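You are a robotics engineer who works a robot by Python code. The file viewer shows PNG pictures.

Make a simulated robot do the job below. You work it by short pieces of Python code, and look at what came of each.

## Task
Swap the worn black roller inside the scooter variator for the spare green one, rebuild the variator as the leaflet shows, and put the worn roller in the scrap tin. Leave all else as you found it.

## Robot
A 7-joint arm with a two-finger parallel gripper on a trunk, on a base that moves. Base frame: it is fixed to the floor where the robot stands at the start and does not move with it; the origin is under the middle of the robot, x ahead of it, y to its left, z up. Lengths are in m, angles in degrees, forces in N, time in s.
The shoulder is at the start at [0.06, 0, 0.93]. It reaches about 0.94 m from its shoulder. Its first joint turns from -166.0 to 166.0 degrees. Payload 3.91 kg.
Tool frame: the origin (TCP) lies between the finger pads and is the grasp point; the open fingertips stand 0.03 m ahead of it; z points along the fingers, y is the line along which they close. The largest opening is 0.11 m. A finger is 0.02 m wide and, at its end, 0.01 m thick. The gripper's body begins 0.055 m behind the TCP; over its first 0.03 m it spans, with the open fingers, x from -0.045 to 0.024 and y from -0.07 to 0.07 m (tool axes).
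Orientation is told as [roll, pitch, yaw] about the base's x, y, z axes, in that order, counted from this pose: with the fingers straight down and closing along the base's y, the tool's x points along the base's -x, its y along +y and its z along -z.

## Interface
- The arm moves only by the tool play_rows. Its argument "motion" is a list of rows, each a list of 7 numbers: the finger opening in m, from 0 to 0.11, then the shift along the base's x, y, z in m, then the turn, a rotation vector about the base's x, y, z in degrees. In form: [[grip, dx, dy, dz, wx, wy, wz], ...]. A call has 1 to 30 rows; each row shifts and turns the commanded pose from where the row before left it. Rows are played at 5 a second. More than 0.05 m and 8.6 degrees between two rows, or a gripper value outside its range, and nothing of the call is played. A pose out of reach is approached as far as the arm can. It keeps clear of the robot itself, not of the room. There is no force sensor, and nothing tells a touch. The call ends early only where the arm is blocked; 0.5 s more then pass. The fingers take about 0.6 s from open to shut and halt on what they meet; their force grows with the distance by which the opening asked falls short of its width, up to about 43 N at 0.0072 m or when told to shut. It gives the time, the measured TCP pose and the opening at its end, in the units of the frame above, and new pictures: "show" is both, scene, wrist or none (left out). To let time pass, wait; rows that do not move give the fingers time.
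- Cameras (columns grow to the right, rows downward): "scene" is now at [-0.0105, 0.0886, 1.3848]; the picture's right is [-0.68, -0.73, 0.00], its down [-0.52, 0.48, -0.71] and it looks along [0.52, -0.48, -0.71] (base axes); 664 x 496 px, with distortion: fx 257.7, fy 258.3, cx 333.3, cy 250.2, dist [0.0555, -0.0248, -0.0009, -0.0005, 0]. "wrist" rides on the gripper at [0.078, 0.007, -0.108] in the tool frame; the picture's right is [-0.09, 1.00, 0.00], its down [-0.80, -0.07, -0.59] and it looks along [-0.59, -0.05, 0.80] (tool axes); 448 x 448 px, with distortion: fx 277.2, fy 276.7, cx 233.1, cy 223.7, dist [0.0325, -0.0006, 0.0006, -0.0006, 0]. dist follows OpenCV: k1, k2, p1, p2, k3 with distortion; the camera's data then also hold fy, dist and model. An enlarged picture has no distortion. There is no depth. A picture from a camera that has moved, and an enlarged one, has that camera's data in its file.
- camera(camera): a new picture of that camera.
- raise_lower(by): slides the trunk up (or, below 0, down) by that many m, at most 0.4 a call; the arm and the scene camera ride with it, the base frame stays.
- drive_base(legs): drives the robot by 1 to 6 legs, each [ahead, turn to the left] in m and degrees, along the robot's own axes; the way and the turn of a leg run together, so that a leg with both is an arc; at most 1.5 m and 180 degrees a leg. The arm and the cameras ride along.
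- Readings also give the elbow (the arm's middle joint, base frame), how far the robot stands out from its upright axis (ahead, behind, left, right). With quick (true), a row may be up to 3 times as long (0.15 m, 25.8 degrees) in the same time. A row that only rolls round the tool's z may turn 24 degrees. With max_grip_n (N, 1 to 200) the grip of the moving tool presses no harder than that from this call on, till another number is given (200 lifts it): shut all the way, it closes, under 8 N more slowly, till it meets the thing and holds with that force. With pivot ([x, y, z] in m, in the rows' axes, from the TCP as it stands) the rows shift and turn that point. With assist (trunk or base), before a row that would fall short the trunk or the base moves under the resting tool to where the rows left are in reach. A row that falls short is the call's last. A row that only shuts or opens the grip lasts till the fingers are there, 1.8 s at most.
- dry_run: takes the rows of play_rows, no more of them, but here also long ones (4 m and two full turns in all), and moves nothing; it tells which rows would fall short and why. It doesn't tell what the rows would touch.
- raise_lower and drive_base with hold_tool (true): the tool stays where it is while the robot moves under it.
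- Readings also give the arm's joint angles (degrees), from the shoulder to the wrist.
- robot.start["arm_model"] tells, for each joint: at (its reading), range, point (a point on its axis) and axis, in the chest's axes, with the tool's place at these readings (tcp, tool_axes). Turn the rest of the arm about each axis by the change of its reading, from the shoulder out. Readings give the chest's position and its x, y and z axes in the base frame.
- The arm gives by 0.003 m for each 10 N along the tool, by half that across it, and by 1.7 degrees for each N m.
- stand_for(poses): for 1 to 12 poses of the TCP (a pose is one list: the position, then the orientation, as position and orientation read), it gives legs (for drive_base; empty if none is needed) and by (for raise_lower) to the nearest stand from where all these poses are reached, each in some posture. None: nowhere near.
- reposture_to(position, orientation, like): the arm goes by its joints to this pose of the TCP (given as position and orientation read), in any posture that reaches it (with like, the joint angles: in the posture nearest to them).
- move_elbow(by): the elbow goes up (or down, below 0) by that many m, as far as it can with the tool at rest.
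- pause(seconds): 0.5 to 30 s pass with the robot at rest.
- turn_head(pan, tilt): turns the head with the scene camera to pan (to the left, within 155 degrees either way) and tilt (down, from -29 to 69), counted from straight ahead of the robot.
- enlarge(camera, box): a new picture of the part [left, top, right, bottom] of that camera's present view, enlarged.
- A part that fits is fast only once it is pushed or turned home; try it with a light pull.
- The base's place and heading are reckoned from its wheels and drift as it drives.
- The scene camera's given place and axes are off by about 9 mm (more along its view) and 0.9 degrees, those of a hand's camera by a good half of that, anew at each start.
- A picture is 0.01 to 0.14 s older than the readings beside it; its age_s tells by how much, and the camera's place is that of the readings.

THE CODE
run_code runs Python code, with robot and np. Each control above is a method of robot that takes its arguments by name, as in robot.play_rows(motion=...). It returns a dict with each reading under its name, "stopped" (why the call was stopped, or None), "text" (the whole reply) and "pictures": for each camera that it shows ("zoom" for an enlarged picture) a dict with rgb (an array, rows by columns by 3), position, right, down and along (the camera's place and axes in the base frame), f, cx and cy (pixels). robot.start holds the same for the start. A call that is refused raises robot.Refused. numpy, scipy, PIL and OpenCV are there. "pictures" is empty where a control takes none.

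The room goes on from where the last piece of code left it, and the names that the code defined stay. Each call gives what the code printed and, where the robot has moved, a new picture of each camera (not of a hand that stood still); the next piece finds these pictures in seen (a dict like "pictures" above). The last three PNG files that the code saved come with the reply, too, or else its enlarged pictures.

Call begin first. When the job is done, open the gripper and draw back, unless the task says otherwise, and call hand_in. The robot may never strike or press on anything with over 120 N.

Request:
begin()

```text
The code runs in /workdir/runs/start0.
t: 0.0
position: [0.3769, 0.1669, 0.9921]
orientation: [0.0, 0.0, 0.0]
opening: 0.1096
joint angles: [-19.9, -1.9, 7.6, 117.1, 0.3, 64.8, 27.4]
elbow: [0.0824, 0.0166, 1.31]
trunk travel left (down, up): [-0.375, 0.235]
robot x, y, heading: [0.0036, -0.0002, -0.2]
stands out: [0.431, 0.25, 0.258, 0.258]
chest position: [0.0001, 0.0006, 0.9294]
chest axes: [[1.0, 0.0, 0.0], [0.0, 1.0, -0.0001], [0.0, 0.0001, 1.0]]
head pan, tilt: [-43.0, 45.1]
at 0 s; pictures: scene, wrist
```

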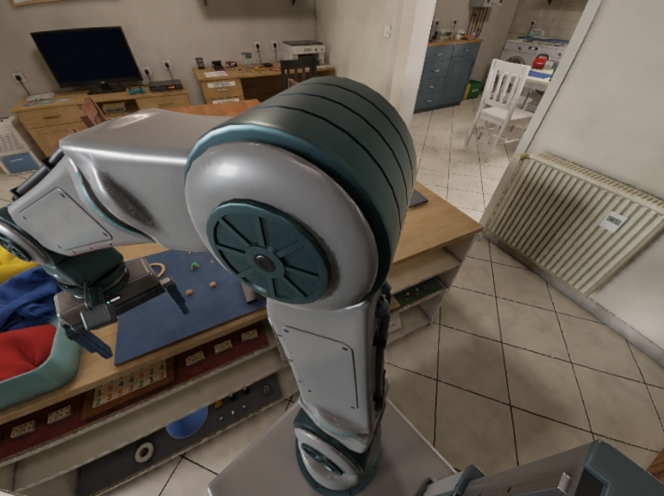

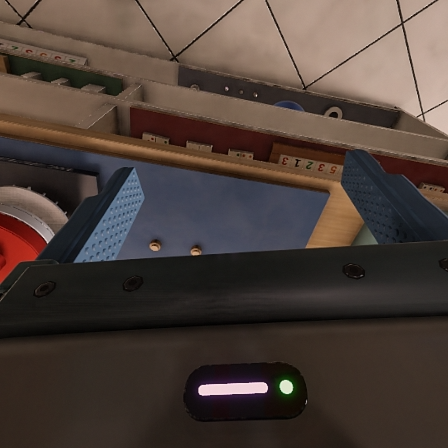

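```python
import numpy as np
print({k:v for k,v in robot.start.items() if k not in ('pictures','text')})
for k,p in robot.start['pictures'].items():
    print(k,{a:b for a,b in p.items() if a!='rgb'})
r=robot.enlarge(camera='scene',box=[90,220,290,370])
print({a:b for a,b in r['pictures']['zoom'].items() if a!='rgb'}, r['pictures']['zoom']['rgb'].shape)
```

```text
{'stopped': None, 't': 0.0, 'position': [0.3769, 0.1669, 0.9921], 'orientation': [0.0, 0.0, 0.0], 'opening': 0.1096, 'joint angles': [-19.9, -1.9, 7.6, 117.1, 0.3, 64.8, 27.4], 'elbow': [0.0824, 0.0166, 1.31], 'trunk travel left (down, up)': [-0.375, 0.235], 'robot x, y, heading': [0.0036, -0.0002, -0.2], 'stands out': [0.431, 0.25, 0.258, 0.258], 'chest position': [0.0001, 0.0006, 0.9294], 'chest axes': [[1.0, 0.0, 0.0], [0.0, 1.0, -0.0001], [0.0, 0.0001, 1.0]], 'head pan, tilt': [-43.0, 45.1], 'arm_model': {'at': [-19.94, -1.95, 7.55, 117.14, 0.3, 64.78, 27.37], 'range': [[-164.0, 164.0], [-84.0, 118.0], [-147.0, 147.0], [2.0, 147.0], [-164.0, 164.0], [-115.0, 115.0], [-172.0, 172.0]], 'point': [[0.06, -0.0001, -0.1599], [0.06, -0.0001, 0.0001], [0.0563, -0.0014, 0.114], [0.0814, 0.0129, 0.3811], [0.1856, 0.067, 0.3676], [0.3768, 0.1661, 0.2662], [0.3768, 0.1661, 0.1962]], 'axis': [[0.0, 0.0001, -1.0], [-0.3411, 0.94, 0.0001], [-0.0319, -0.0117, 0.9994], [-0.4616, 0.8871, -0.0044], [0.8034, 0.416, -0.4259], [-0.4597, 0.8881, 0.0003], [0.0, 0.0003, -1.0]], 'slides': [False, False, False, False, False, False, False], 'tcp': [0.3768, 0.1661, 0.0612], 'tool_axes': [[-1.0, 0.0001, 0.0], [0.0001, 1.0, 0.0003], [0.0, 0.0003, -1.0]]}}
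scene {'position': array([-0.0105,  0.0886,  1.3848]), 'right': array([-6.823e-01, -7.311e-01,  1.000e-04]), 'down': array([-0.5177,  0.4831, -0.7061]), 'along': array([ 0.5162, -0.4819, -0.7081]), 'f': 257.7, 'cx': 333.3, 'cy': 250.2, 'fy': 258.3, 'dist': array([ 0.0555, -0.0248, -0.0009, -0.0005,  0.    ]), 'model': 'radial', 'age_s': 0.038}
wrist {'position': array([0.2994, 0.1736, 1.1003]), 'right': array([ 8.700e-02,  9.962e-01, -9.000e-04]), 'down': array([ 0.8009, -0.0694,  0.5948]), 'along': array([ 0.5924, -0.0525, -0.8039]), 'f': 277.2, 'cx': 233.1, 'cy': 223.7, 'fy': 276.7, 'dist': array([ 0.0325, -0.0006,  0.0006, -0.0006,  0.    ]), 'model': 'radial', 'age_s': 0.042}
{'position': array([-0.0105,  0.0886,  1.3848]), 'right': array([-6.823e-01, -7.311e-01,  1.000e-04]), 'down': array([-0.5177,  0.4831, -0.7061]), 'along': array([ 0.5162, -0.4819, -0.7081]), 'f': 865.3, 'cx': 800.1, 'cy': 100.9, 'age_s': 0.038} (498, 664, 3)
at 0 s; pictures: 002_zoom.png
```

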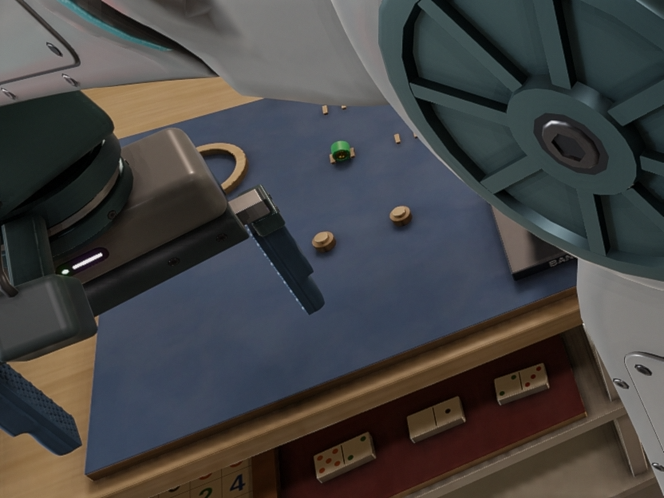

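```python
from PIL import Image
def save(p,name):
    Image.fromarray(np.asarray(p['rgb']).astype(np.uint8)).save(name)
r=robot.turn_head(pan=10,tilt=45); save(r['pictures']['scene'],'a.png'); print(r['text'])
r=robot.turn_head(pan=60,tilt=45); save(r['pictures']['scene'],'b.png')
r=robot.turn_head(pan=-20,tilt=45)
```

```text
t: 1.6
position: [0.3769, 0.1669, 0.9921]
orientation: [0.0, 0.0, 0.0]
opening: 0.1096
joint angles: [-19.9, -1.9, 7.6, 117.1, 0.3, 64.8, 27.4]
elbow: [0.0824, 0.0166, 1.31]
trunk travel left (down, up): [-0.375, 0.235]
robot x, y, heading: [0.0036, -0.0002, -0.2]
stands out: [0.431, 0.25, 0.258, 0.258]
chest position: [0.0001, 0.0006, 0.9294]
chest axes: [[1.0, 0.0, 0.0], [0.0, 1.0, -0.0001], [0.0, 0.0001, 1.0]]
head pan, tilt: [9.9, 45.1]
at 5 s; pictures: scene, wrist, a.png, b.png
```

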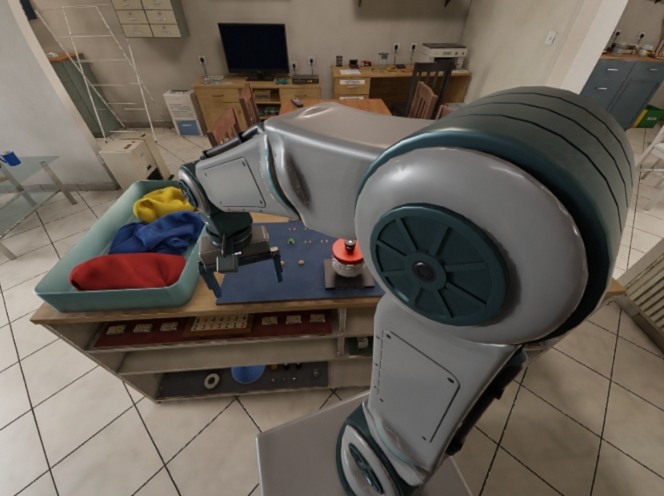

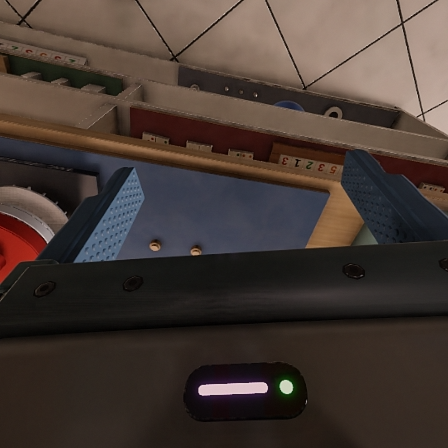

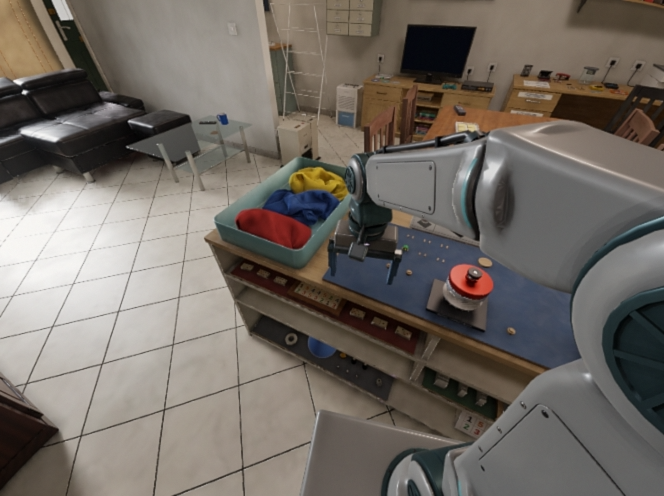

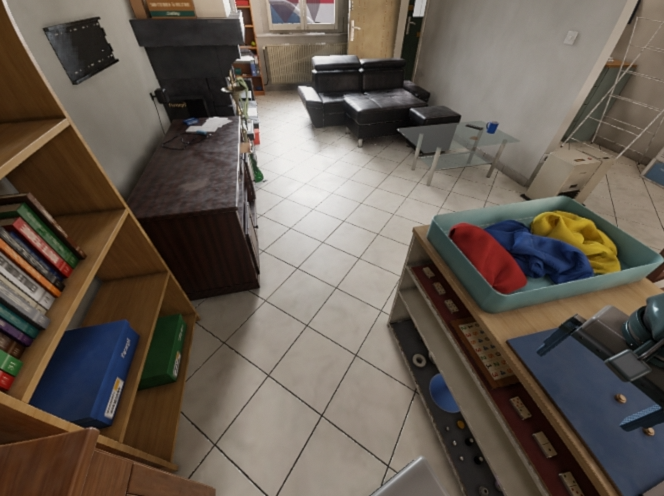

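```python
r=robot.move_elbow(by=-0.15); print(r['text'])
```

```text
t: 8.8
position: [0.3769, 0.1668, 0.9921]
orientation: [0.0, 0.0, 0.0]
opening: 0.1096
joint angles: [78.1, -46.5, 69.9, 117.1, 43.2, 84.7, -21.1]
elbow: [0.0432, 0.2694, 1.2022]
out of reach, approached as far as the arm can: row 1
trunk travel left (down, up): [-0.375, 0.235]
robot x, y, heading: [0.0036, -0.0002, -0.2]
stands out: [0.427, 0.25, 0.35, 0.258]
chest position: [-0.0, 0.0005, 0.9291]
chest axes: [[1.0, 0.0, 0.0001], [0.0, 1.0, 0.0001], [-0.0001, -0.0001, 1.0]]
head pan, tilt: [-19.9, 45.1]
at 9 s; pictures: scene, wrist
```

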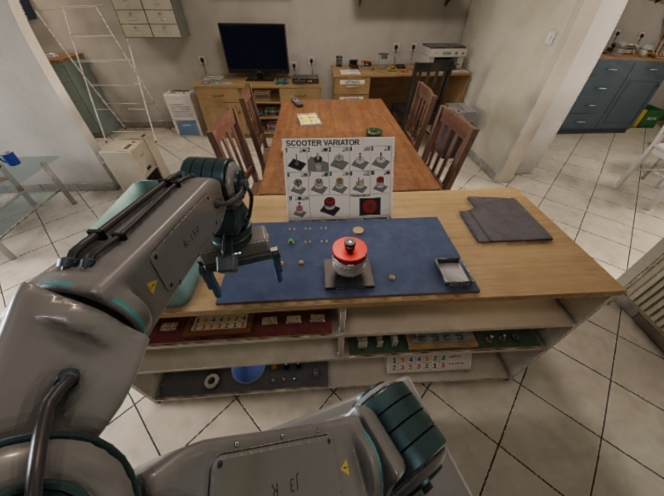

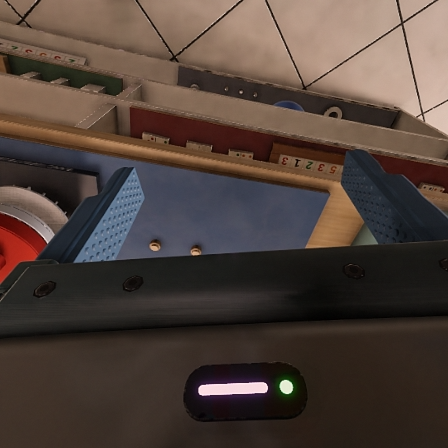

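```python
r=robot.enlarge(camera='scene',box=[280,132,400,222]); save(r['pictures']['zoom'],'a.png')
r=robot.enlarge(camera='scene',box=[270,210,400,305]); save(r['pictures']['zoom'],'b.png')
r=robot.enlarge(camera='scene',box=[370,210,500,305]); save(r['pictures']['zoom'],'c.png')
```

```text
at 9 s; pictures: a.png, b.png, c.png
```

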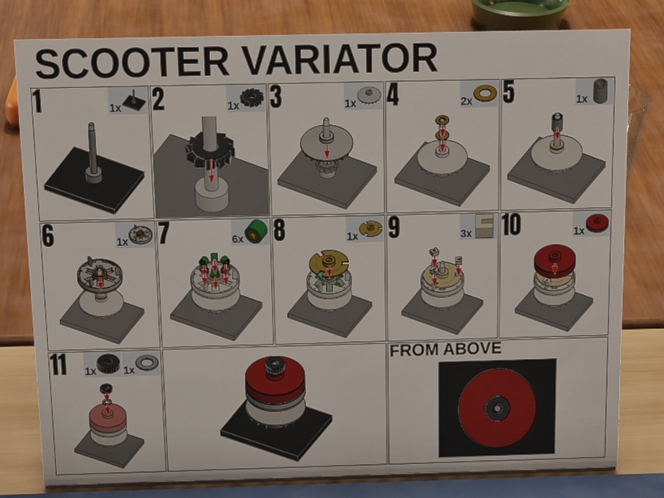

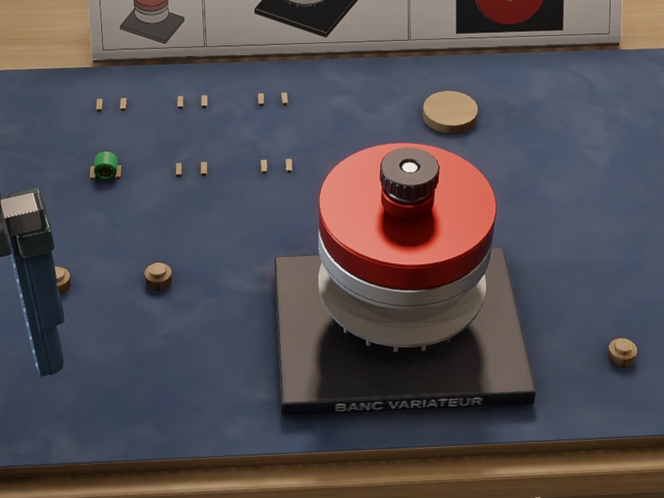

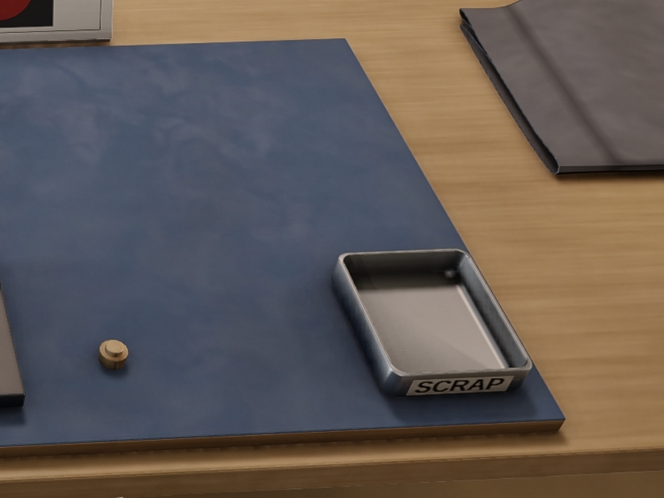

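```python
r=robot.enlarge(camera='scene',box=[284,145,352,196]); save(r['pictures']['zoom'],'a.png')
r=robot.enlarge(camera='scene',box=[328,145,396,196]); save(r['pictures']['zoom'],'b.png')
r=robot.enlarge(camera='scene',box=[284,170,352,221]); save(r['pictures']['zoom'],'c.png')
```

```text
at 9 s; pictures: a.png, b.png, c.png
```

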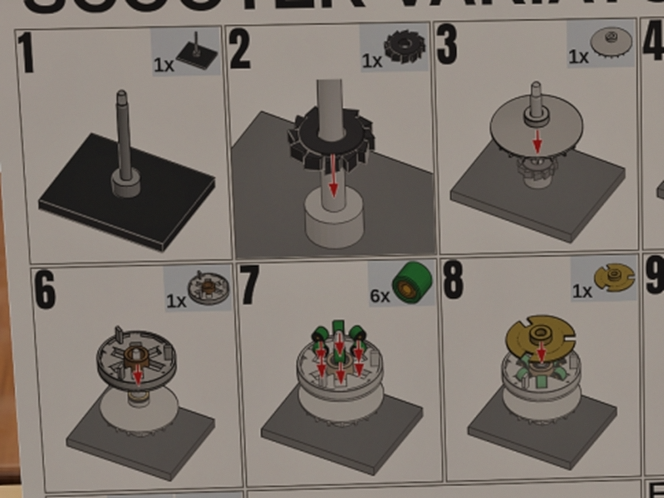

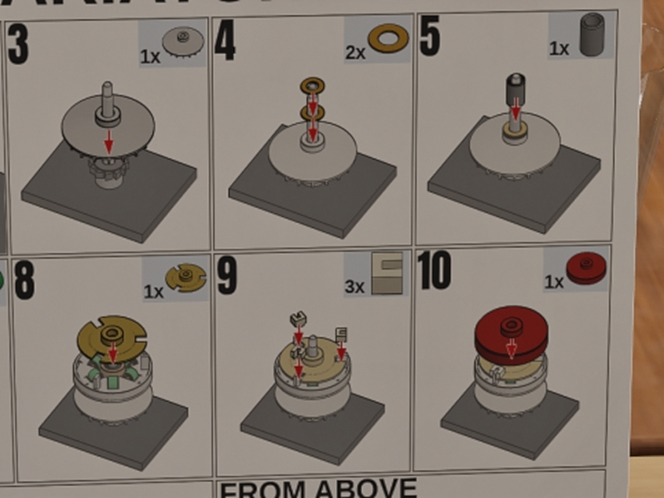

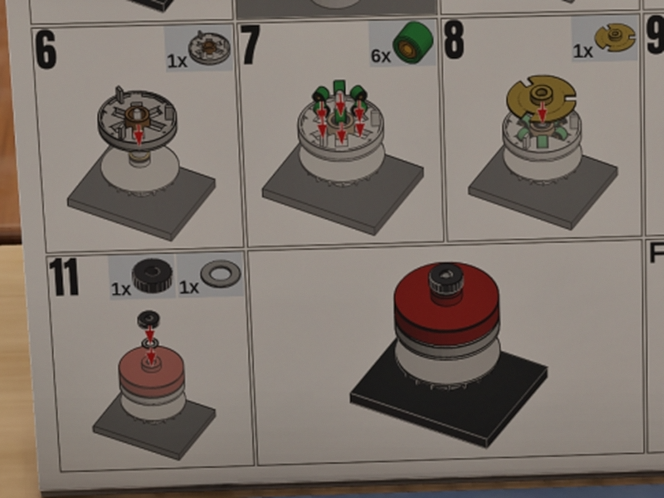

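```python
import cv2, time, pickle
from scipy.spatial.transform import Rotation as Rot
from scipy.optimize import least_squares
np.set_printoptions(precision=4,suppress=True,linewidth=150)
R0=np.diag([-1.,1,-1])
def RM(o): return Rot.from_euler('xyz',o,degrees=True).as_matrix()@R0
def OR(R): return Rot.from_matrix(R@R0.T).as_euler('xyz',degrees=True)
def camR(p): return np.array([p['right'],p['down'],p['along']]).T
def ray(p,u,v):
    K=np.array([[p['f'],0,p['cx']],[0,p.get('fy',p['f']),p['cy']],[0,0,1.]])
    d=p.get('dist',None)
    if d is not None:
        x,y=cv2.undistortPoints(np.array([[[u,v]]],float),K,np.array(d,float))[0,0]
    else: x,y=(u-K[0,2])/K[0,0],(v-K[1,2])/K[1,1]
    w=camR(p)@np.array([x,y,1.]); return np.array(p['position'],float),w/np.linalg.norm(w)
def onz(p,u,v,z):
    o,d=ray(p,u,v); return o+d*(z-o[2])/d[2]
def proj(p,X):
    X=np.atleast_2d(X).astype(float); c=(X-p['position'])@camR(p)
    K=np.array([[p['f'],0,p['cx']],[0,p.get('fy',p['f']),p['cy']],[0,0,1.]])
    d=np.array(p.get('dist',np.zeros(5)),float)
    return cv2.projectPoints(c,np.zeros(3),np.zeros(3),K,d)[0][:,0,:]
def tri(rays):
    A=np.zeros((3,3));b=np.zeros(3)
    for o,d in rays:
        M=np.eye(3)-np.outer(d,d);A+=M;b+=M@o
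    X=np.linalg.solve(A,b)
    return X,[float(np.linalg.norm(np.cross(X-o,d))) for o,d in rays]
S=robot.camera(camera='scene'); print(S['text']); S=S['pictures']['scene']
W=robot.camera(camera='wrist')['pictures']['wrist']
print(tri([ray(S,301,262.5),ray(W,154.5,245)]))
print(tri([ray(S,281.5,263.5),ray(W,196,251)]))
for n,(u,v) in dict(nut=(350,242),tin=(452,272),matNR=(480,290),matNL=(215,304),matFR=(438,217),green=(291,241),peg3=(392,277),disc=(358,231)).items():
    print(n,onz(S,u,v,0.78))
```

```text
taken
(array([0.5727, 0.026 , 0.7676]), [0.002248758794410852, 0.002248758794410715])
(array([0.6031, 0.0852, 0.7538]), [0.0024015250337320075, 0.002401525033732069])
nut [ 0.5929 -0.1532  0.78  ]
tin [ 0.3652 -0.3922  0.78  ]
matNR [ 0.2839 -0.4228  0.78  ]
matNL [0.4909 0.286  0.78  ]
matFR [ 0.6063 -0.5162  0.78  ]
green [0.6664 0.0352 0.78  ]
peg3 [ 0.409  -0.2128  0.78  ]
disc [ 0.6361 -0.202   0.78  ]
at 9 s; pictures: none, as the robot has not moved
```

```python
class St: pass
st=St(); st.p=np.array([0.3769,0.1668,0.9921]); st.R=RM([0,0,0]); st.g=0.11; st.r=None
def rows_to(p,R,g,step=0.04,astep=7.5,p0=None,Rs=None,n=None):
    p0=st.p if p0 is None else p0; Rs=st.R if Rs is None else Rs
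    d=np.array(p,float)-p0; w=Rot.from_matrix(R@Rs.T).as_rotvec(degrees=True)
    if n is None: n=max(1,int(np.ceil(np.linalg.norm(d)/step-1e-9)),int(np.ceil(np.linalg.norm(w)/astep-1e-9)))
    return [[float(g)]+list(map(float,d/n))+list(map(float,w/n))]*n
def rep(r):
    print('t',r['t'],'pos',r['position'],'ori',r['orientation'],'open',r['opening'],'err(mm)',np.round((np.array(r['position'])-st.p)*1000,1),'stopped',r['stopped'],'J',r['joint angles'])
    for l in r['text'].split('\n'):
        if 'reach' in l or 'block' in l or 'back' in l or 'short' in l: print('   !!',l)
def go(p=None,o=None,g=None,step=0.04,astep=7.5,R=None,quiet=False,n=None,**kw):
    p=st.p.copy() if p is None else np.array(p,float)
    if R is None: R=st.R if o is None else RM(o)
    g=st.g if g is None else g
    rows=rows_to(p,R,g,step,astep,n=n)
    while rows:
        r=robot.play_rows(motion=rows[:30],**kw); rows=rows[30:]
        if r['stopped'] or 'out of reach' in r['text']:
            print('STOP',r['text']); st.p=np.array(r['position']); st.R=RM(r['orientation']); st.g=g; st.r=r
            raise RuntimeError('stopped')
    st.p=p;st.R=R;st.g=g;st.r=r
    if not quiet: rep(r)
    return r
def mv(dx=0,dy=0,dz=0,**kw): return go(st.p+np.array([dx,dy,dz]),**kw)
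def grip(g,**kw): return go(g=g,**kw)
def shot(cam,box=None,name=None):
    if box is None: p=robot.camera(camera=cam)['pictures'][cam]
    else: p=robot.enlarge(camera=cam,box=[float(b) for b in box])['pictures']['zoom']
    if st.r is not None:
        p['tp']=np.array(st.r['position']); p['tR']=RM(st.r['orientation'])
    p['cam']=cam
    if name: save(p,name)
    return p
go([0.45,0.05,1.05],[0,0,-16])
go([0.52,-0.08,1.05],[0,0,-16])
```

```text
t 10.0 pos [0.4512, 0.0476, 1.0501] ori [0.3, 0.2, -15.8] open 0.1096 err(mm) [ 1.2 -2.4  0.1] stopped None J [102.4, -39.3, 74.3, 103.7, 37.6, 89.3, -17.3]
t 11.3 pos [0.5209, -0.0818, 1.0484] ori [0.2, 0.0, -15.8] open 0.1096 err(mm) [ 0.9 -1.8 -1.6] stopped None J [134.3, -37.5, 91.5, 90.2, 37.7, 89.0, -27.4]
at 11 s; pictures: scene, wrist
```

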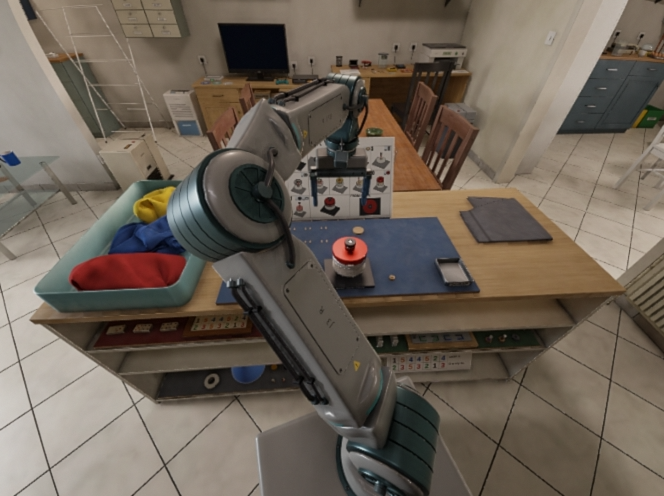

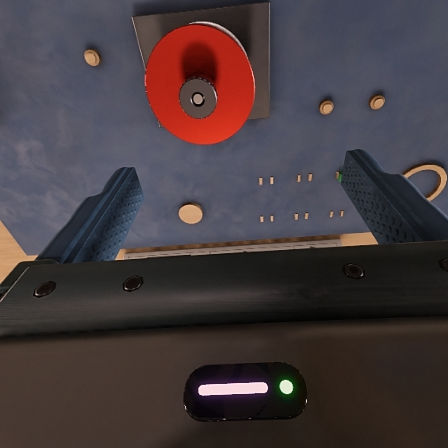

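```python
AM=robot.start['arm_model']
def fk(q,chest=np.array([0,0.0006,0.9294])):
    R=np.eye(3);t=np.zeros(3);pts=[]
    for i in range(7):
        a=np.array(AM['axis'][i]);a=a/np.linalg.norm(a);p=np.array(AM['point'][i])
        pts.append(R@p+t+chest)
        Ri=Rot.from_rotvec(a*np.radians(q[i]-AM['at'][i])).as_matrix()
        t=R@(p-Ri@p)+t;R=R@Ri
    return R@np.array(AM['tcp'])+t+chest,R@np.array(AM['tool_axes']).T,pts
r=robot.pause(seconds=1); st.r=r; rep(r); print(r['text'])
print(fk(r['joint angles'])[0],OR(fk(r['joint angles'])[1]))
def ik(p,R,q0,j3=None):
    def f(q):
        P,RR,_=fk(q)
        e=list((P-p)*100)+list(Rot.from_matrix(RR@R.T).as_rotvec()*10)
        if j3 is not None: e.append((q[2]-j3)*0.1)
        return e
    rg=np.array(AM['range'])
    s=least_squares(f,q0,bounds=(rg[:,0],rg[:,1]))
    return s.x,s.cost
for j3 in (0,-30,-50,-70,-90):
  for P in ([0.52,-0.08,1.05],[0.5,-0.13,0.88]):
    q,c=ik(np.array(P),RM([0,0,-16]),[40,40,j3,95,0,60,0],j3); print(j3,np.round(q,1),round(c,5),fk(q)[2][3])
```

```text
t 12.3 pos [0.5209, -0.082, 1.0483] ori [0.2, -0.1, -15.8] open 0.1096 err(mm) [ 0.9 -2.  -1.7] stopped None J [134.1, -37.5, 91.4, 90.4, 37.7, 88.9, -27.4]
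t: 12.3
position: [0.5209, -0.082, 1.0483]
orientation: [0.2, -0.1, -15.8]
opening: 0.1096
joint angles: [134.1, -37.5, 91.4, 90.4, 37.7, 88.9, -27.4]
elbow: [0.2509, 0.1415, 1.2295]
trunk travel left (down, up): [-0.375, 0.235]
robot x, y, heading: [0.0036, -0.0002, -0.2]
stands out: [0.575, 0.25, 0.258, 0.258]
chest position: [0.0002, 0.0006, 0.9293]
chest axes: [[1.0, 0.0, -0.0001], [0.0, 1.0, -0.0001], [0.0001, 0.0001, 1.0]]
head pan, tilt: [-19.9, 45.1]
[ 0.5201 -0.0819  1.0482] [  0.217   -0.0248 -15.832 ]
0 [ 9.9 12.2  0.  90.2  0.  77.6  6.1] 0.0 [ 0.1753 -0.0197  1.293 ]
0 [ 16.5  19.5   0.  109.3  -0.   51.2  -0.5] 0.0 [ 0.2159 -0.0458  1.275 ]
-30 [-14.6  13.7 -30.   90.2   6.9  78.   -0.1] 0.0 [0.1823 0.0128 1.291 ]
-30 [ -8.   21.9 -30.  109.3  13.6  52.3 -12.6] 0.0 [0.2329 0.0056 1.2699]
-50 [-29.6  17.  -50.   90.2  13.2  79.   -5.7] 0.0 [0.1911 0.0416 1.2858]
-50 [-22.9  27.1 -50.  109.3  25.2  55.2 -22.8] 0.0 [0.2506 0.0496 1.2567]
-70 [-41.4  24.2 -70.   90.2  22.9  81.8 -14.3] 0.0 [0.2092 0.0846 1.2707]
-70 [-34.7  38.1 -70.  109.3  40.8  62.6 -36.1] 0.0 [0.2815 0.1105 1.2204]
-90 [-46.2  38.6 -90.   90.2  38.6  89.8 -27.9] 0.0 [0.2512 0.1456 1.2264]
-90 [-39.5  58.8 -90.  109.3  60.2  80.1 -51.2] 0.0 [0.3347 0.178  1.1265]
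at 12 s; pictures: scene, wrist
```

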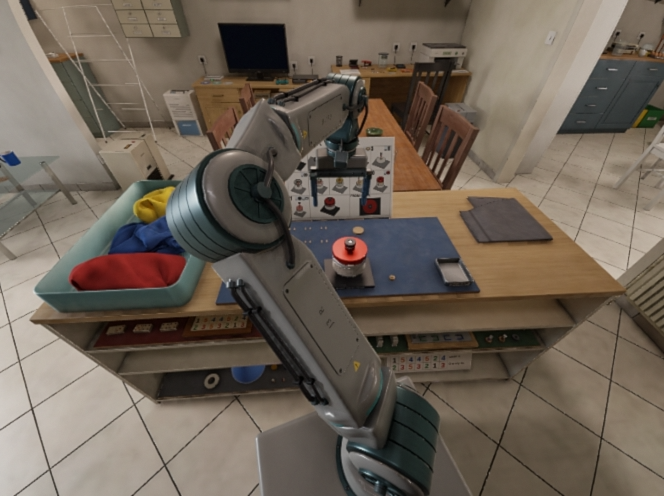

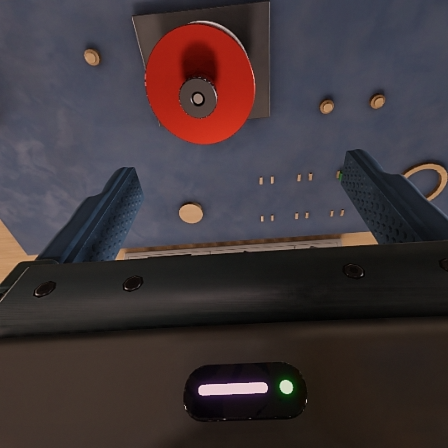

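```python
q,c=ik(np.array([0.48,-0.08,1.08]),RM([0,0,-16]),[60,30,70,90,-20,80,0],70); print(q,c,fk(q)[2][3])
go([0.48,-0.08,1.08])
r=robot.reposture_to(position=[0.48,-0.08,1.08],orientation=[0,0,-16],like=list(map(float,q))); st.r=r; rep(r); print(r['text'])
```

```text
[ 69.7062  13.3257  70.      93.3958 -12.6308  82.1614  17.5414] 3.6519898618342664e-28 [ 0.1282 -0.0812  1.2962]
t 13.2 pos [0.4807, -0.0816, 1.0789] ori [0.2, -0.2, -15.9] open 0.1096 err(mm) [ 0.7 -1.6 -1.1] stopped None J [125.9, -33.0, 83.8, 93.7, 33.1, 90.2, -27.3]
t 15.7 pos [0.48, -0.0802, 1.0802] ori [0.0, -0.1, -16.2] open 0.1096 err(mm) [ 0.  -0.2  0.2] stopped None J [69.3, 12.9, 69.3, 93.6, -12.3, 81.8, 17.5]
t: 15.7
position: [0.48, -0.0802, 1.0802]
orientation: [0.0, -0.1, -16.2]
opening: 0.1096
joint angles: [69.3, 12.9, 69.3, 93.6, -12.3, 81.8, 17.5]
elbow: [0.13, -0.0812, 1.2982]
trunk travel left (down, up): [-0.375, 0.235]
robot x, y, heading: [0.0036, -0.0002, -0.2]
stands out: [0.527, 0.25, 0.258, 0.258]
chest position: [-0.0, 0.0006, 0.9297]
chest axes: [[1.0, 0.0, 0.0001], [0.0, 1.0, -0.0001], [-0.0001, 0.0001, 1.0]]
head pan, tilt: [-19.9, 45.1]
at 16 s; pictures: scene, wrist
```

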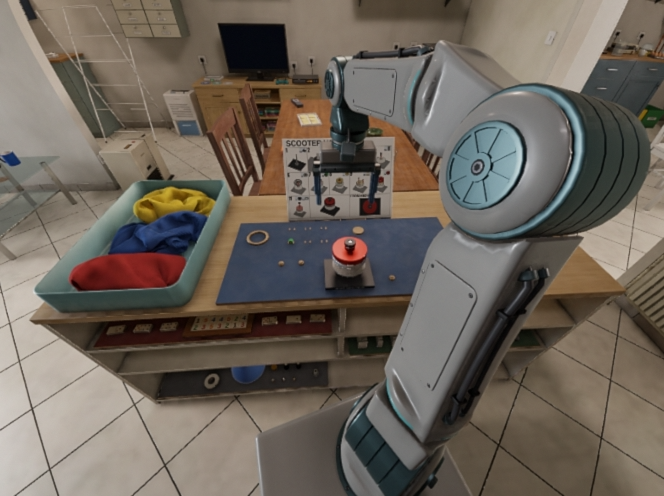

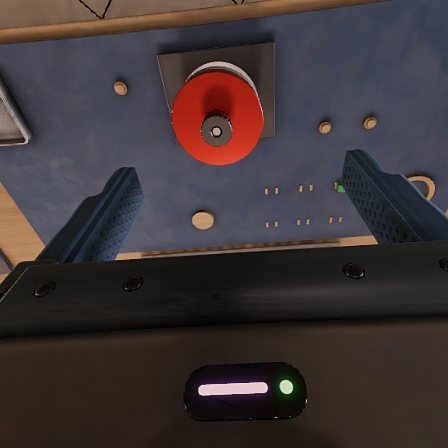

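```python
Z1=shot('scene',[238,215,338,290],'a.png')
Z2=shot('wrist',[160,40,290,170],'b.png')
Z3=shot('wrist',[255,105,385,235],'c.png')
print(Z2['rgb'].shape,Z2['f'])
W=shot('wrist'); S=shot('scene')
for n,(a,b) in dict(shaft=((350,242.3),(216.5,131.5)),pegA=((301,262),(325,127.5)),pegB=((281.5,263),(370.5,123)),pegC=((392,276.7),(121,88.5)),disc=((358,230),(203,220))).items():
    print(n,tri([ray(S,*a),ray(W,*b)]))
```

```text
(448, 448, 3) 958.1
shaft (array([ 0.4947, -0.1064,  0.8813]), [0.0008917242099198419, 0.0008917242099198946])
pegA (array([0.583 , 0.027 , 0.7587]), [0.003011107952992545, 0.003011107952992632])
pegB (array([0.5982, 0.0888, 0.7631]), [0.004411656601949316, 0.004411656601949197])
pegC (array([ 0.4274, -0.2288,  0.7545]), [0.0010487734493124007, 0.001048773449312339])
disc (array([ 0.6929, -0.2297,  0.7313]), [0.0007864145058618295, 0.0007864145058617698])
at 16 s; pictures: a.png, b.png, c.png
```

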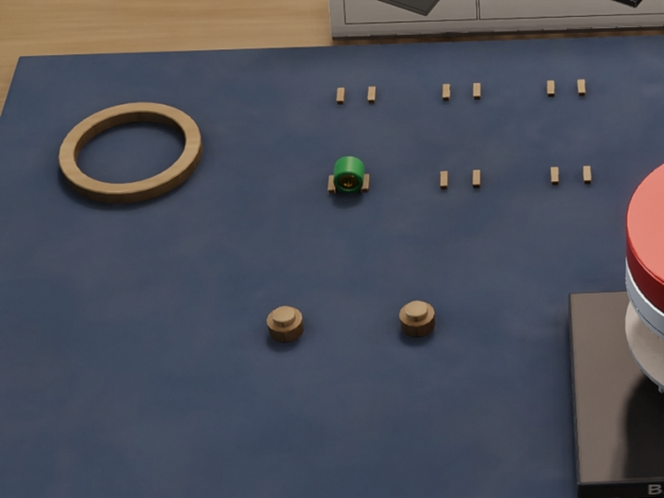

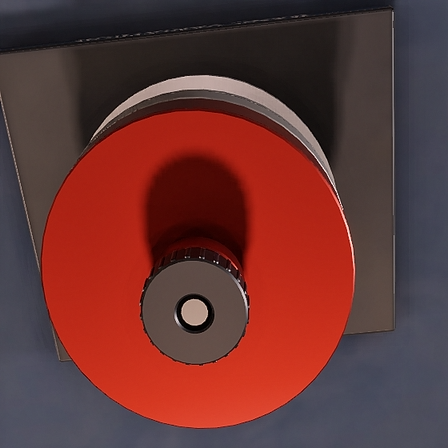

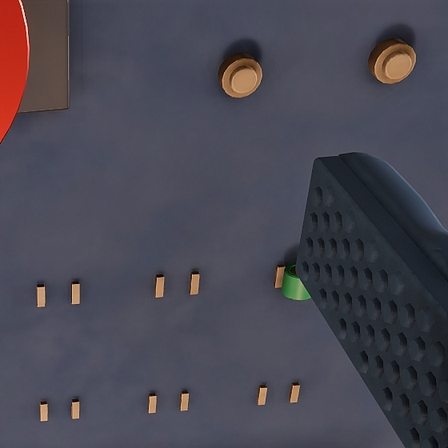

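```python
def tiles(cam='wrist',rows=(0,85,170),cols=(0,85,170,255,336),sz=112):
    return [shot(cam,[c,r_,c+sz,r_+sz]) for r_ in rows for c in cols]
def composite(ts,k=4,H=280):
    f=277.2*k; cx=233.1*k; cy=223.7*k
    im=np.zeros((H*k,448*k,3),np.uint8)
    for t in ts:
        s=f/t['f']; M=np.array([[s,0,cx-s*t['cx']],[0,s,cy-s*t['cy']]])
        w=cv2.warpAffine(t['rgb'].astype(np.uint8),M,(448*k,H*k),flags=cv2.INTER_LINEAR)
        mk=np.zeros(t['rgb'].shape[:2],np.uint8); mk[3:-3,3:-3]=255
        m=cv2.warpAffine(mk,M,(448*k,H*k))>254
        im[m]=w[m]
    p={a:b for a,b in ts[0].items() if a in('position','right','down','along','tp','tR','cam')}
    p.update(rgb=im,f=f,cx=cx,cy=cy); return p
t0=time.time()
V=[composite(tiles())]; print(time.time()-t0)
save(V[0],'a.png')
r=robot.pause(seconds=0.5); rep(r)
```

```text
10.384912014007568
t 16.2 pos [0.4802, -0.0802, 1.0801] ori [0.0, -0.1, -16.2] open 0.1096 err(mm) [ 0.2 -0.2  0.1] stopped None J [69.4, 12.8, 69.3, 93.7, -12.2, 81.7, 17.4]
at 16 s; pictures: scene, wrist, a.png
```

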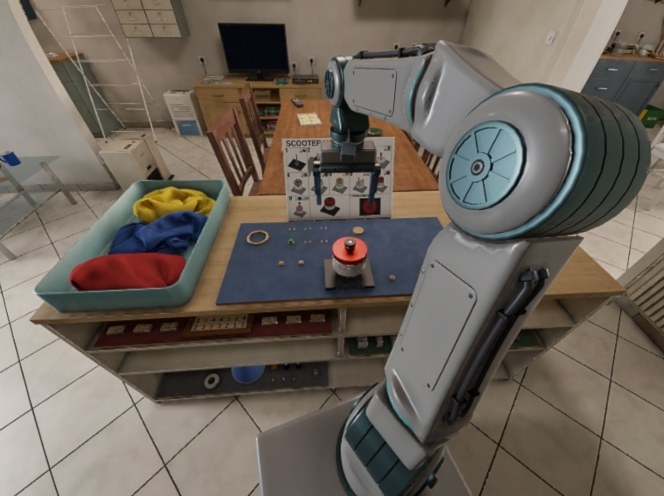

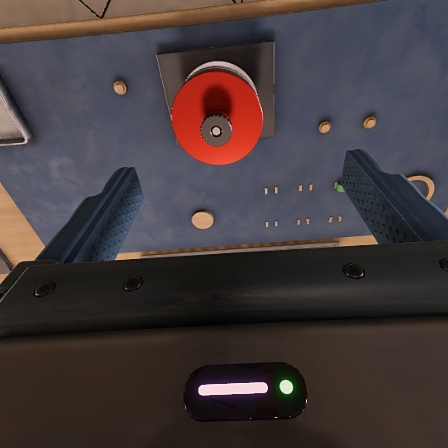

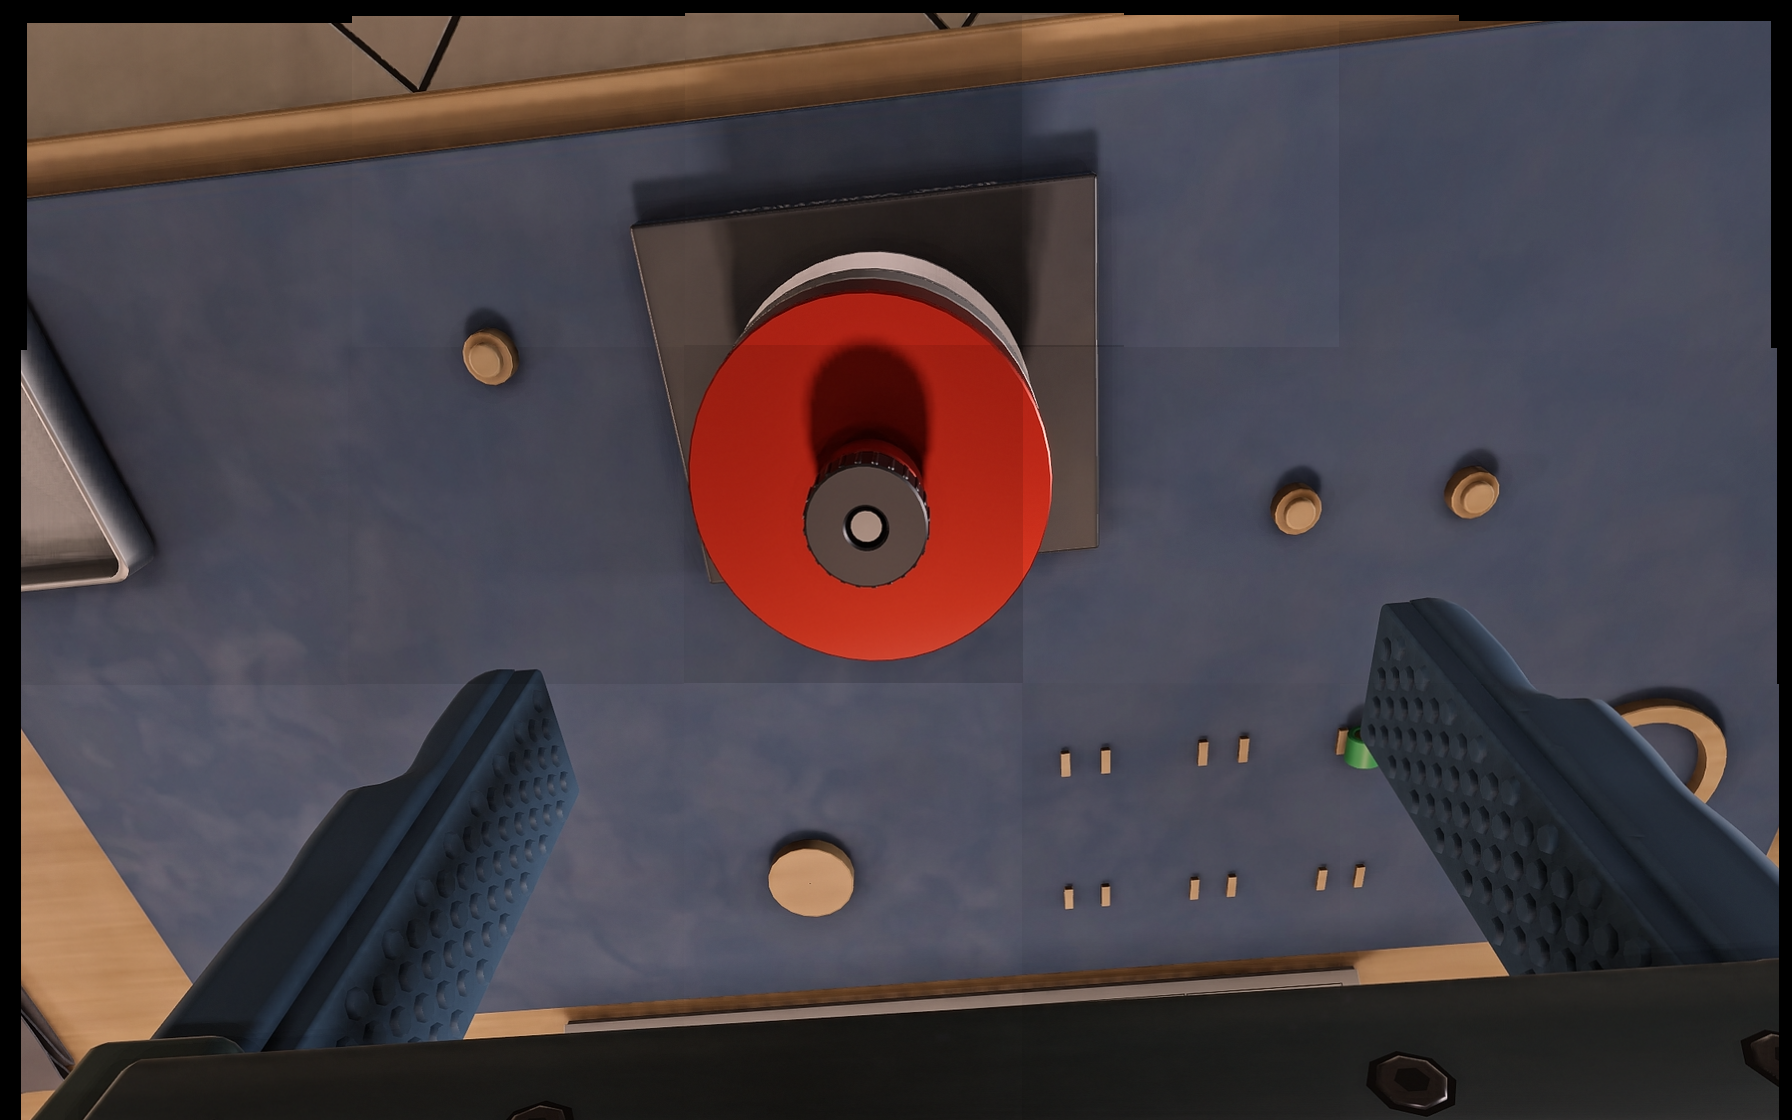

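```python
print('leaflet foot',onz(S,289,220,0.745),onz(S,394,218,0.745))
def settle(): 
    r=robot.pause(seconds=0.5); st.r=r; return r
def Ryaw(yaw,pitch=0,roll=0): return RM([roll,pitch,yaw])
for p,o in [([0.58,-0.04,0.98],[0,0,-16]),([0.56,-0.08,1.0],[0,0,-60]),([0.55,-0.10,1.02],[0,0,-105]),([0.52,-0.11,1.04],[0,0,-150]),([0.5,-0.10,0.96],[0,0,-16]),([0.56,-0.02,1.0],[0,0,30]),([0.55,0.0,1.02],[0,0,75])]:
    go(p,o); rep(settle()); V.append(composite(tiles()))
save(V[3],'a.png'); save(V[7],'b.png')
```

```text
leaflet foot [0.8267 0.0095 0.745 ] [ 0.6963 -0.3874  0.745 ]
t 17.5 pos [0.5787, -0.0404, 0.9805] ori [0.0, 0.0, -16.2] open 0.1096 err(mm) [-1.3 -0.4  0.5] stopped None J [43.1, 32.3, 57.4, 87.6, -27.8, 75.3, 33.6]
t 18.0 pos [0.5786, -0.0406, 0.9808] ori [0.0, -0.1, -16.2] open 0.1096 err(mm) [-1.4 -0.6  0.8] stopped None J [43.3, 32.2, 57.5, 87.8, -27.7, 75.1, 33.6]
t 19.6 pos [0.5593, -0.0796, 0.9997] ori [0.1, 0.0, -60.1] open 0.1096 err(mm) [-0.7  0.4 -0.3] stopped None J [44.2, 25.4, 48.6, 88.7, -19.4, 74.7, 66.9]
t 20.1 pos [0.5593, -0.0796, 0.9998] ori [0.1, 0.0, -59.9] open 0.1096 err(mm) [-0.7  0.4 -0.2] stopped None J [44.1, 25.4, 48.6, 88.6, -19.5, 74.7, 66.8]
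t 21.6 pos [0.5496, -0.1, 1.0204] ori [-0.1, 0.2, -105.0] open 0.1096 err(mm) [-0.4  0.   0.4] stopped None J [40.5, 21.3, 38.8, 87.4, -13.5, 76.1, 104.7]
t 22.1 pos [0.5497, -0.1, 1.0204] ori [0.1, -0.1, -104.8] open 0.1096 err(mm) [-0.3  0.   0.4] stopped None J [40.5, 21.3, 38.9, 87.4, -13.6, 76.0, 104.6]
t 23.8 pos [0.5205, -0.1101, 1.0386] ori [-0.2, 0.0, -150.1] open 0.1096 err(mm) [ 0.5 -0.1 -1.4] stopped None J [38.5, 15.0, 31.1, 90.2, -7.8, 77.1, 143.6]
t 24.3 pos [0.52, -0.1103, 1.0386] ori [0.0, 0.0, -149.9] open 0.1096 err(mm) [ 0.  -0.3 -1.4] stopped None J [38.6, 14.9, 31.1, 90.4, -7.8, 76.8, 143.4]
t 28.2 pos [0.5005, -0.0988, 0.9594] ori [0.0, -0.2, -16.1] open 0.1096 err(mm) [ 0.5  1.2 -0.6] stopped None J [58.6, 20.7, 57.0, 104.3, -19.1, 65.1, 20.9]
t 28.7 pos [0.5005, -0.0991, 0.9594] ori [0.1, -0.3, -16.2] open 0.1096 err(mm) [ 0.5  0.9 -0.6] stopped None J [58.5, 20.7, 56.9, 104.3, -19.1, 65.1, 21.1]
t 30.6 pos [0.5604, -0.02, 1.0007] ori [-0.2, 0.0, 29.7] open 0.1096 err(mm) [0.4 0.  0.7] stopped None J [46.9, 30.9, 65.0, 90.0, -28.6, 77.6, -8.4]
t 31.1 pos [0.5605, -0.0201, 1.0005] ori [-0.1, 0.0, 29.6] open 0.1096 err(mm) [ 0.5 -0.1  0.5] stopped None J [46.9, 30.9, 65.0, 90.0, -28.5, 77.5, -8.3]
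t 32.6 pos [0.5509, -0.0002, 1.0211] ori [-0.2, 0.0, 75.0] open 0.1096 err(mm) [ 0.9 -0.2  1.1] stopped None J [50.4, 34.8, 76.9, 89.4, -34.2, 83.0, -46.5]
t 33.1 pos [0.5509, -0.0001, 1.021] ori [-0.1, 0.0, 74.7] open 0.1096 err(mm) [ 0.9 -0.1  1. ] stopped None J [50.3, 34.8, 76.8, 89.4, -34.2, 82.9, -46.4]
at 33 s; pictures: scene, wrist, a.png, b.png
```

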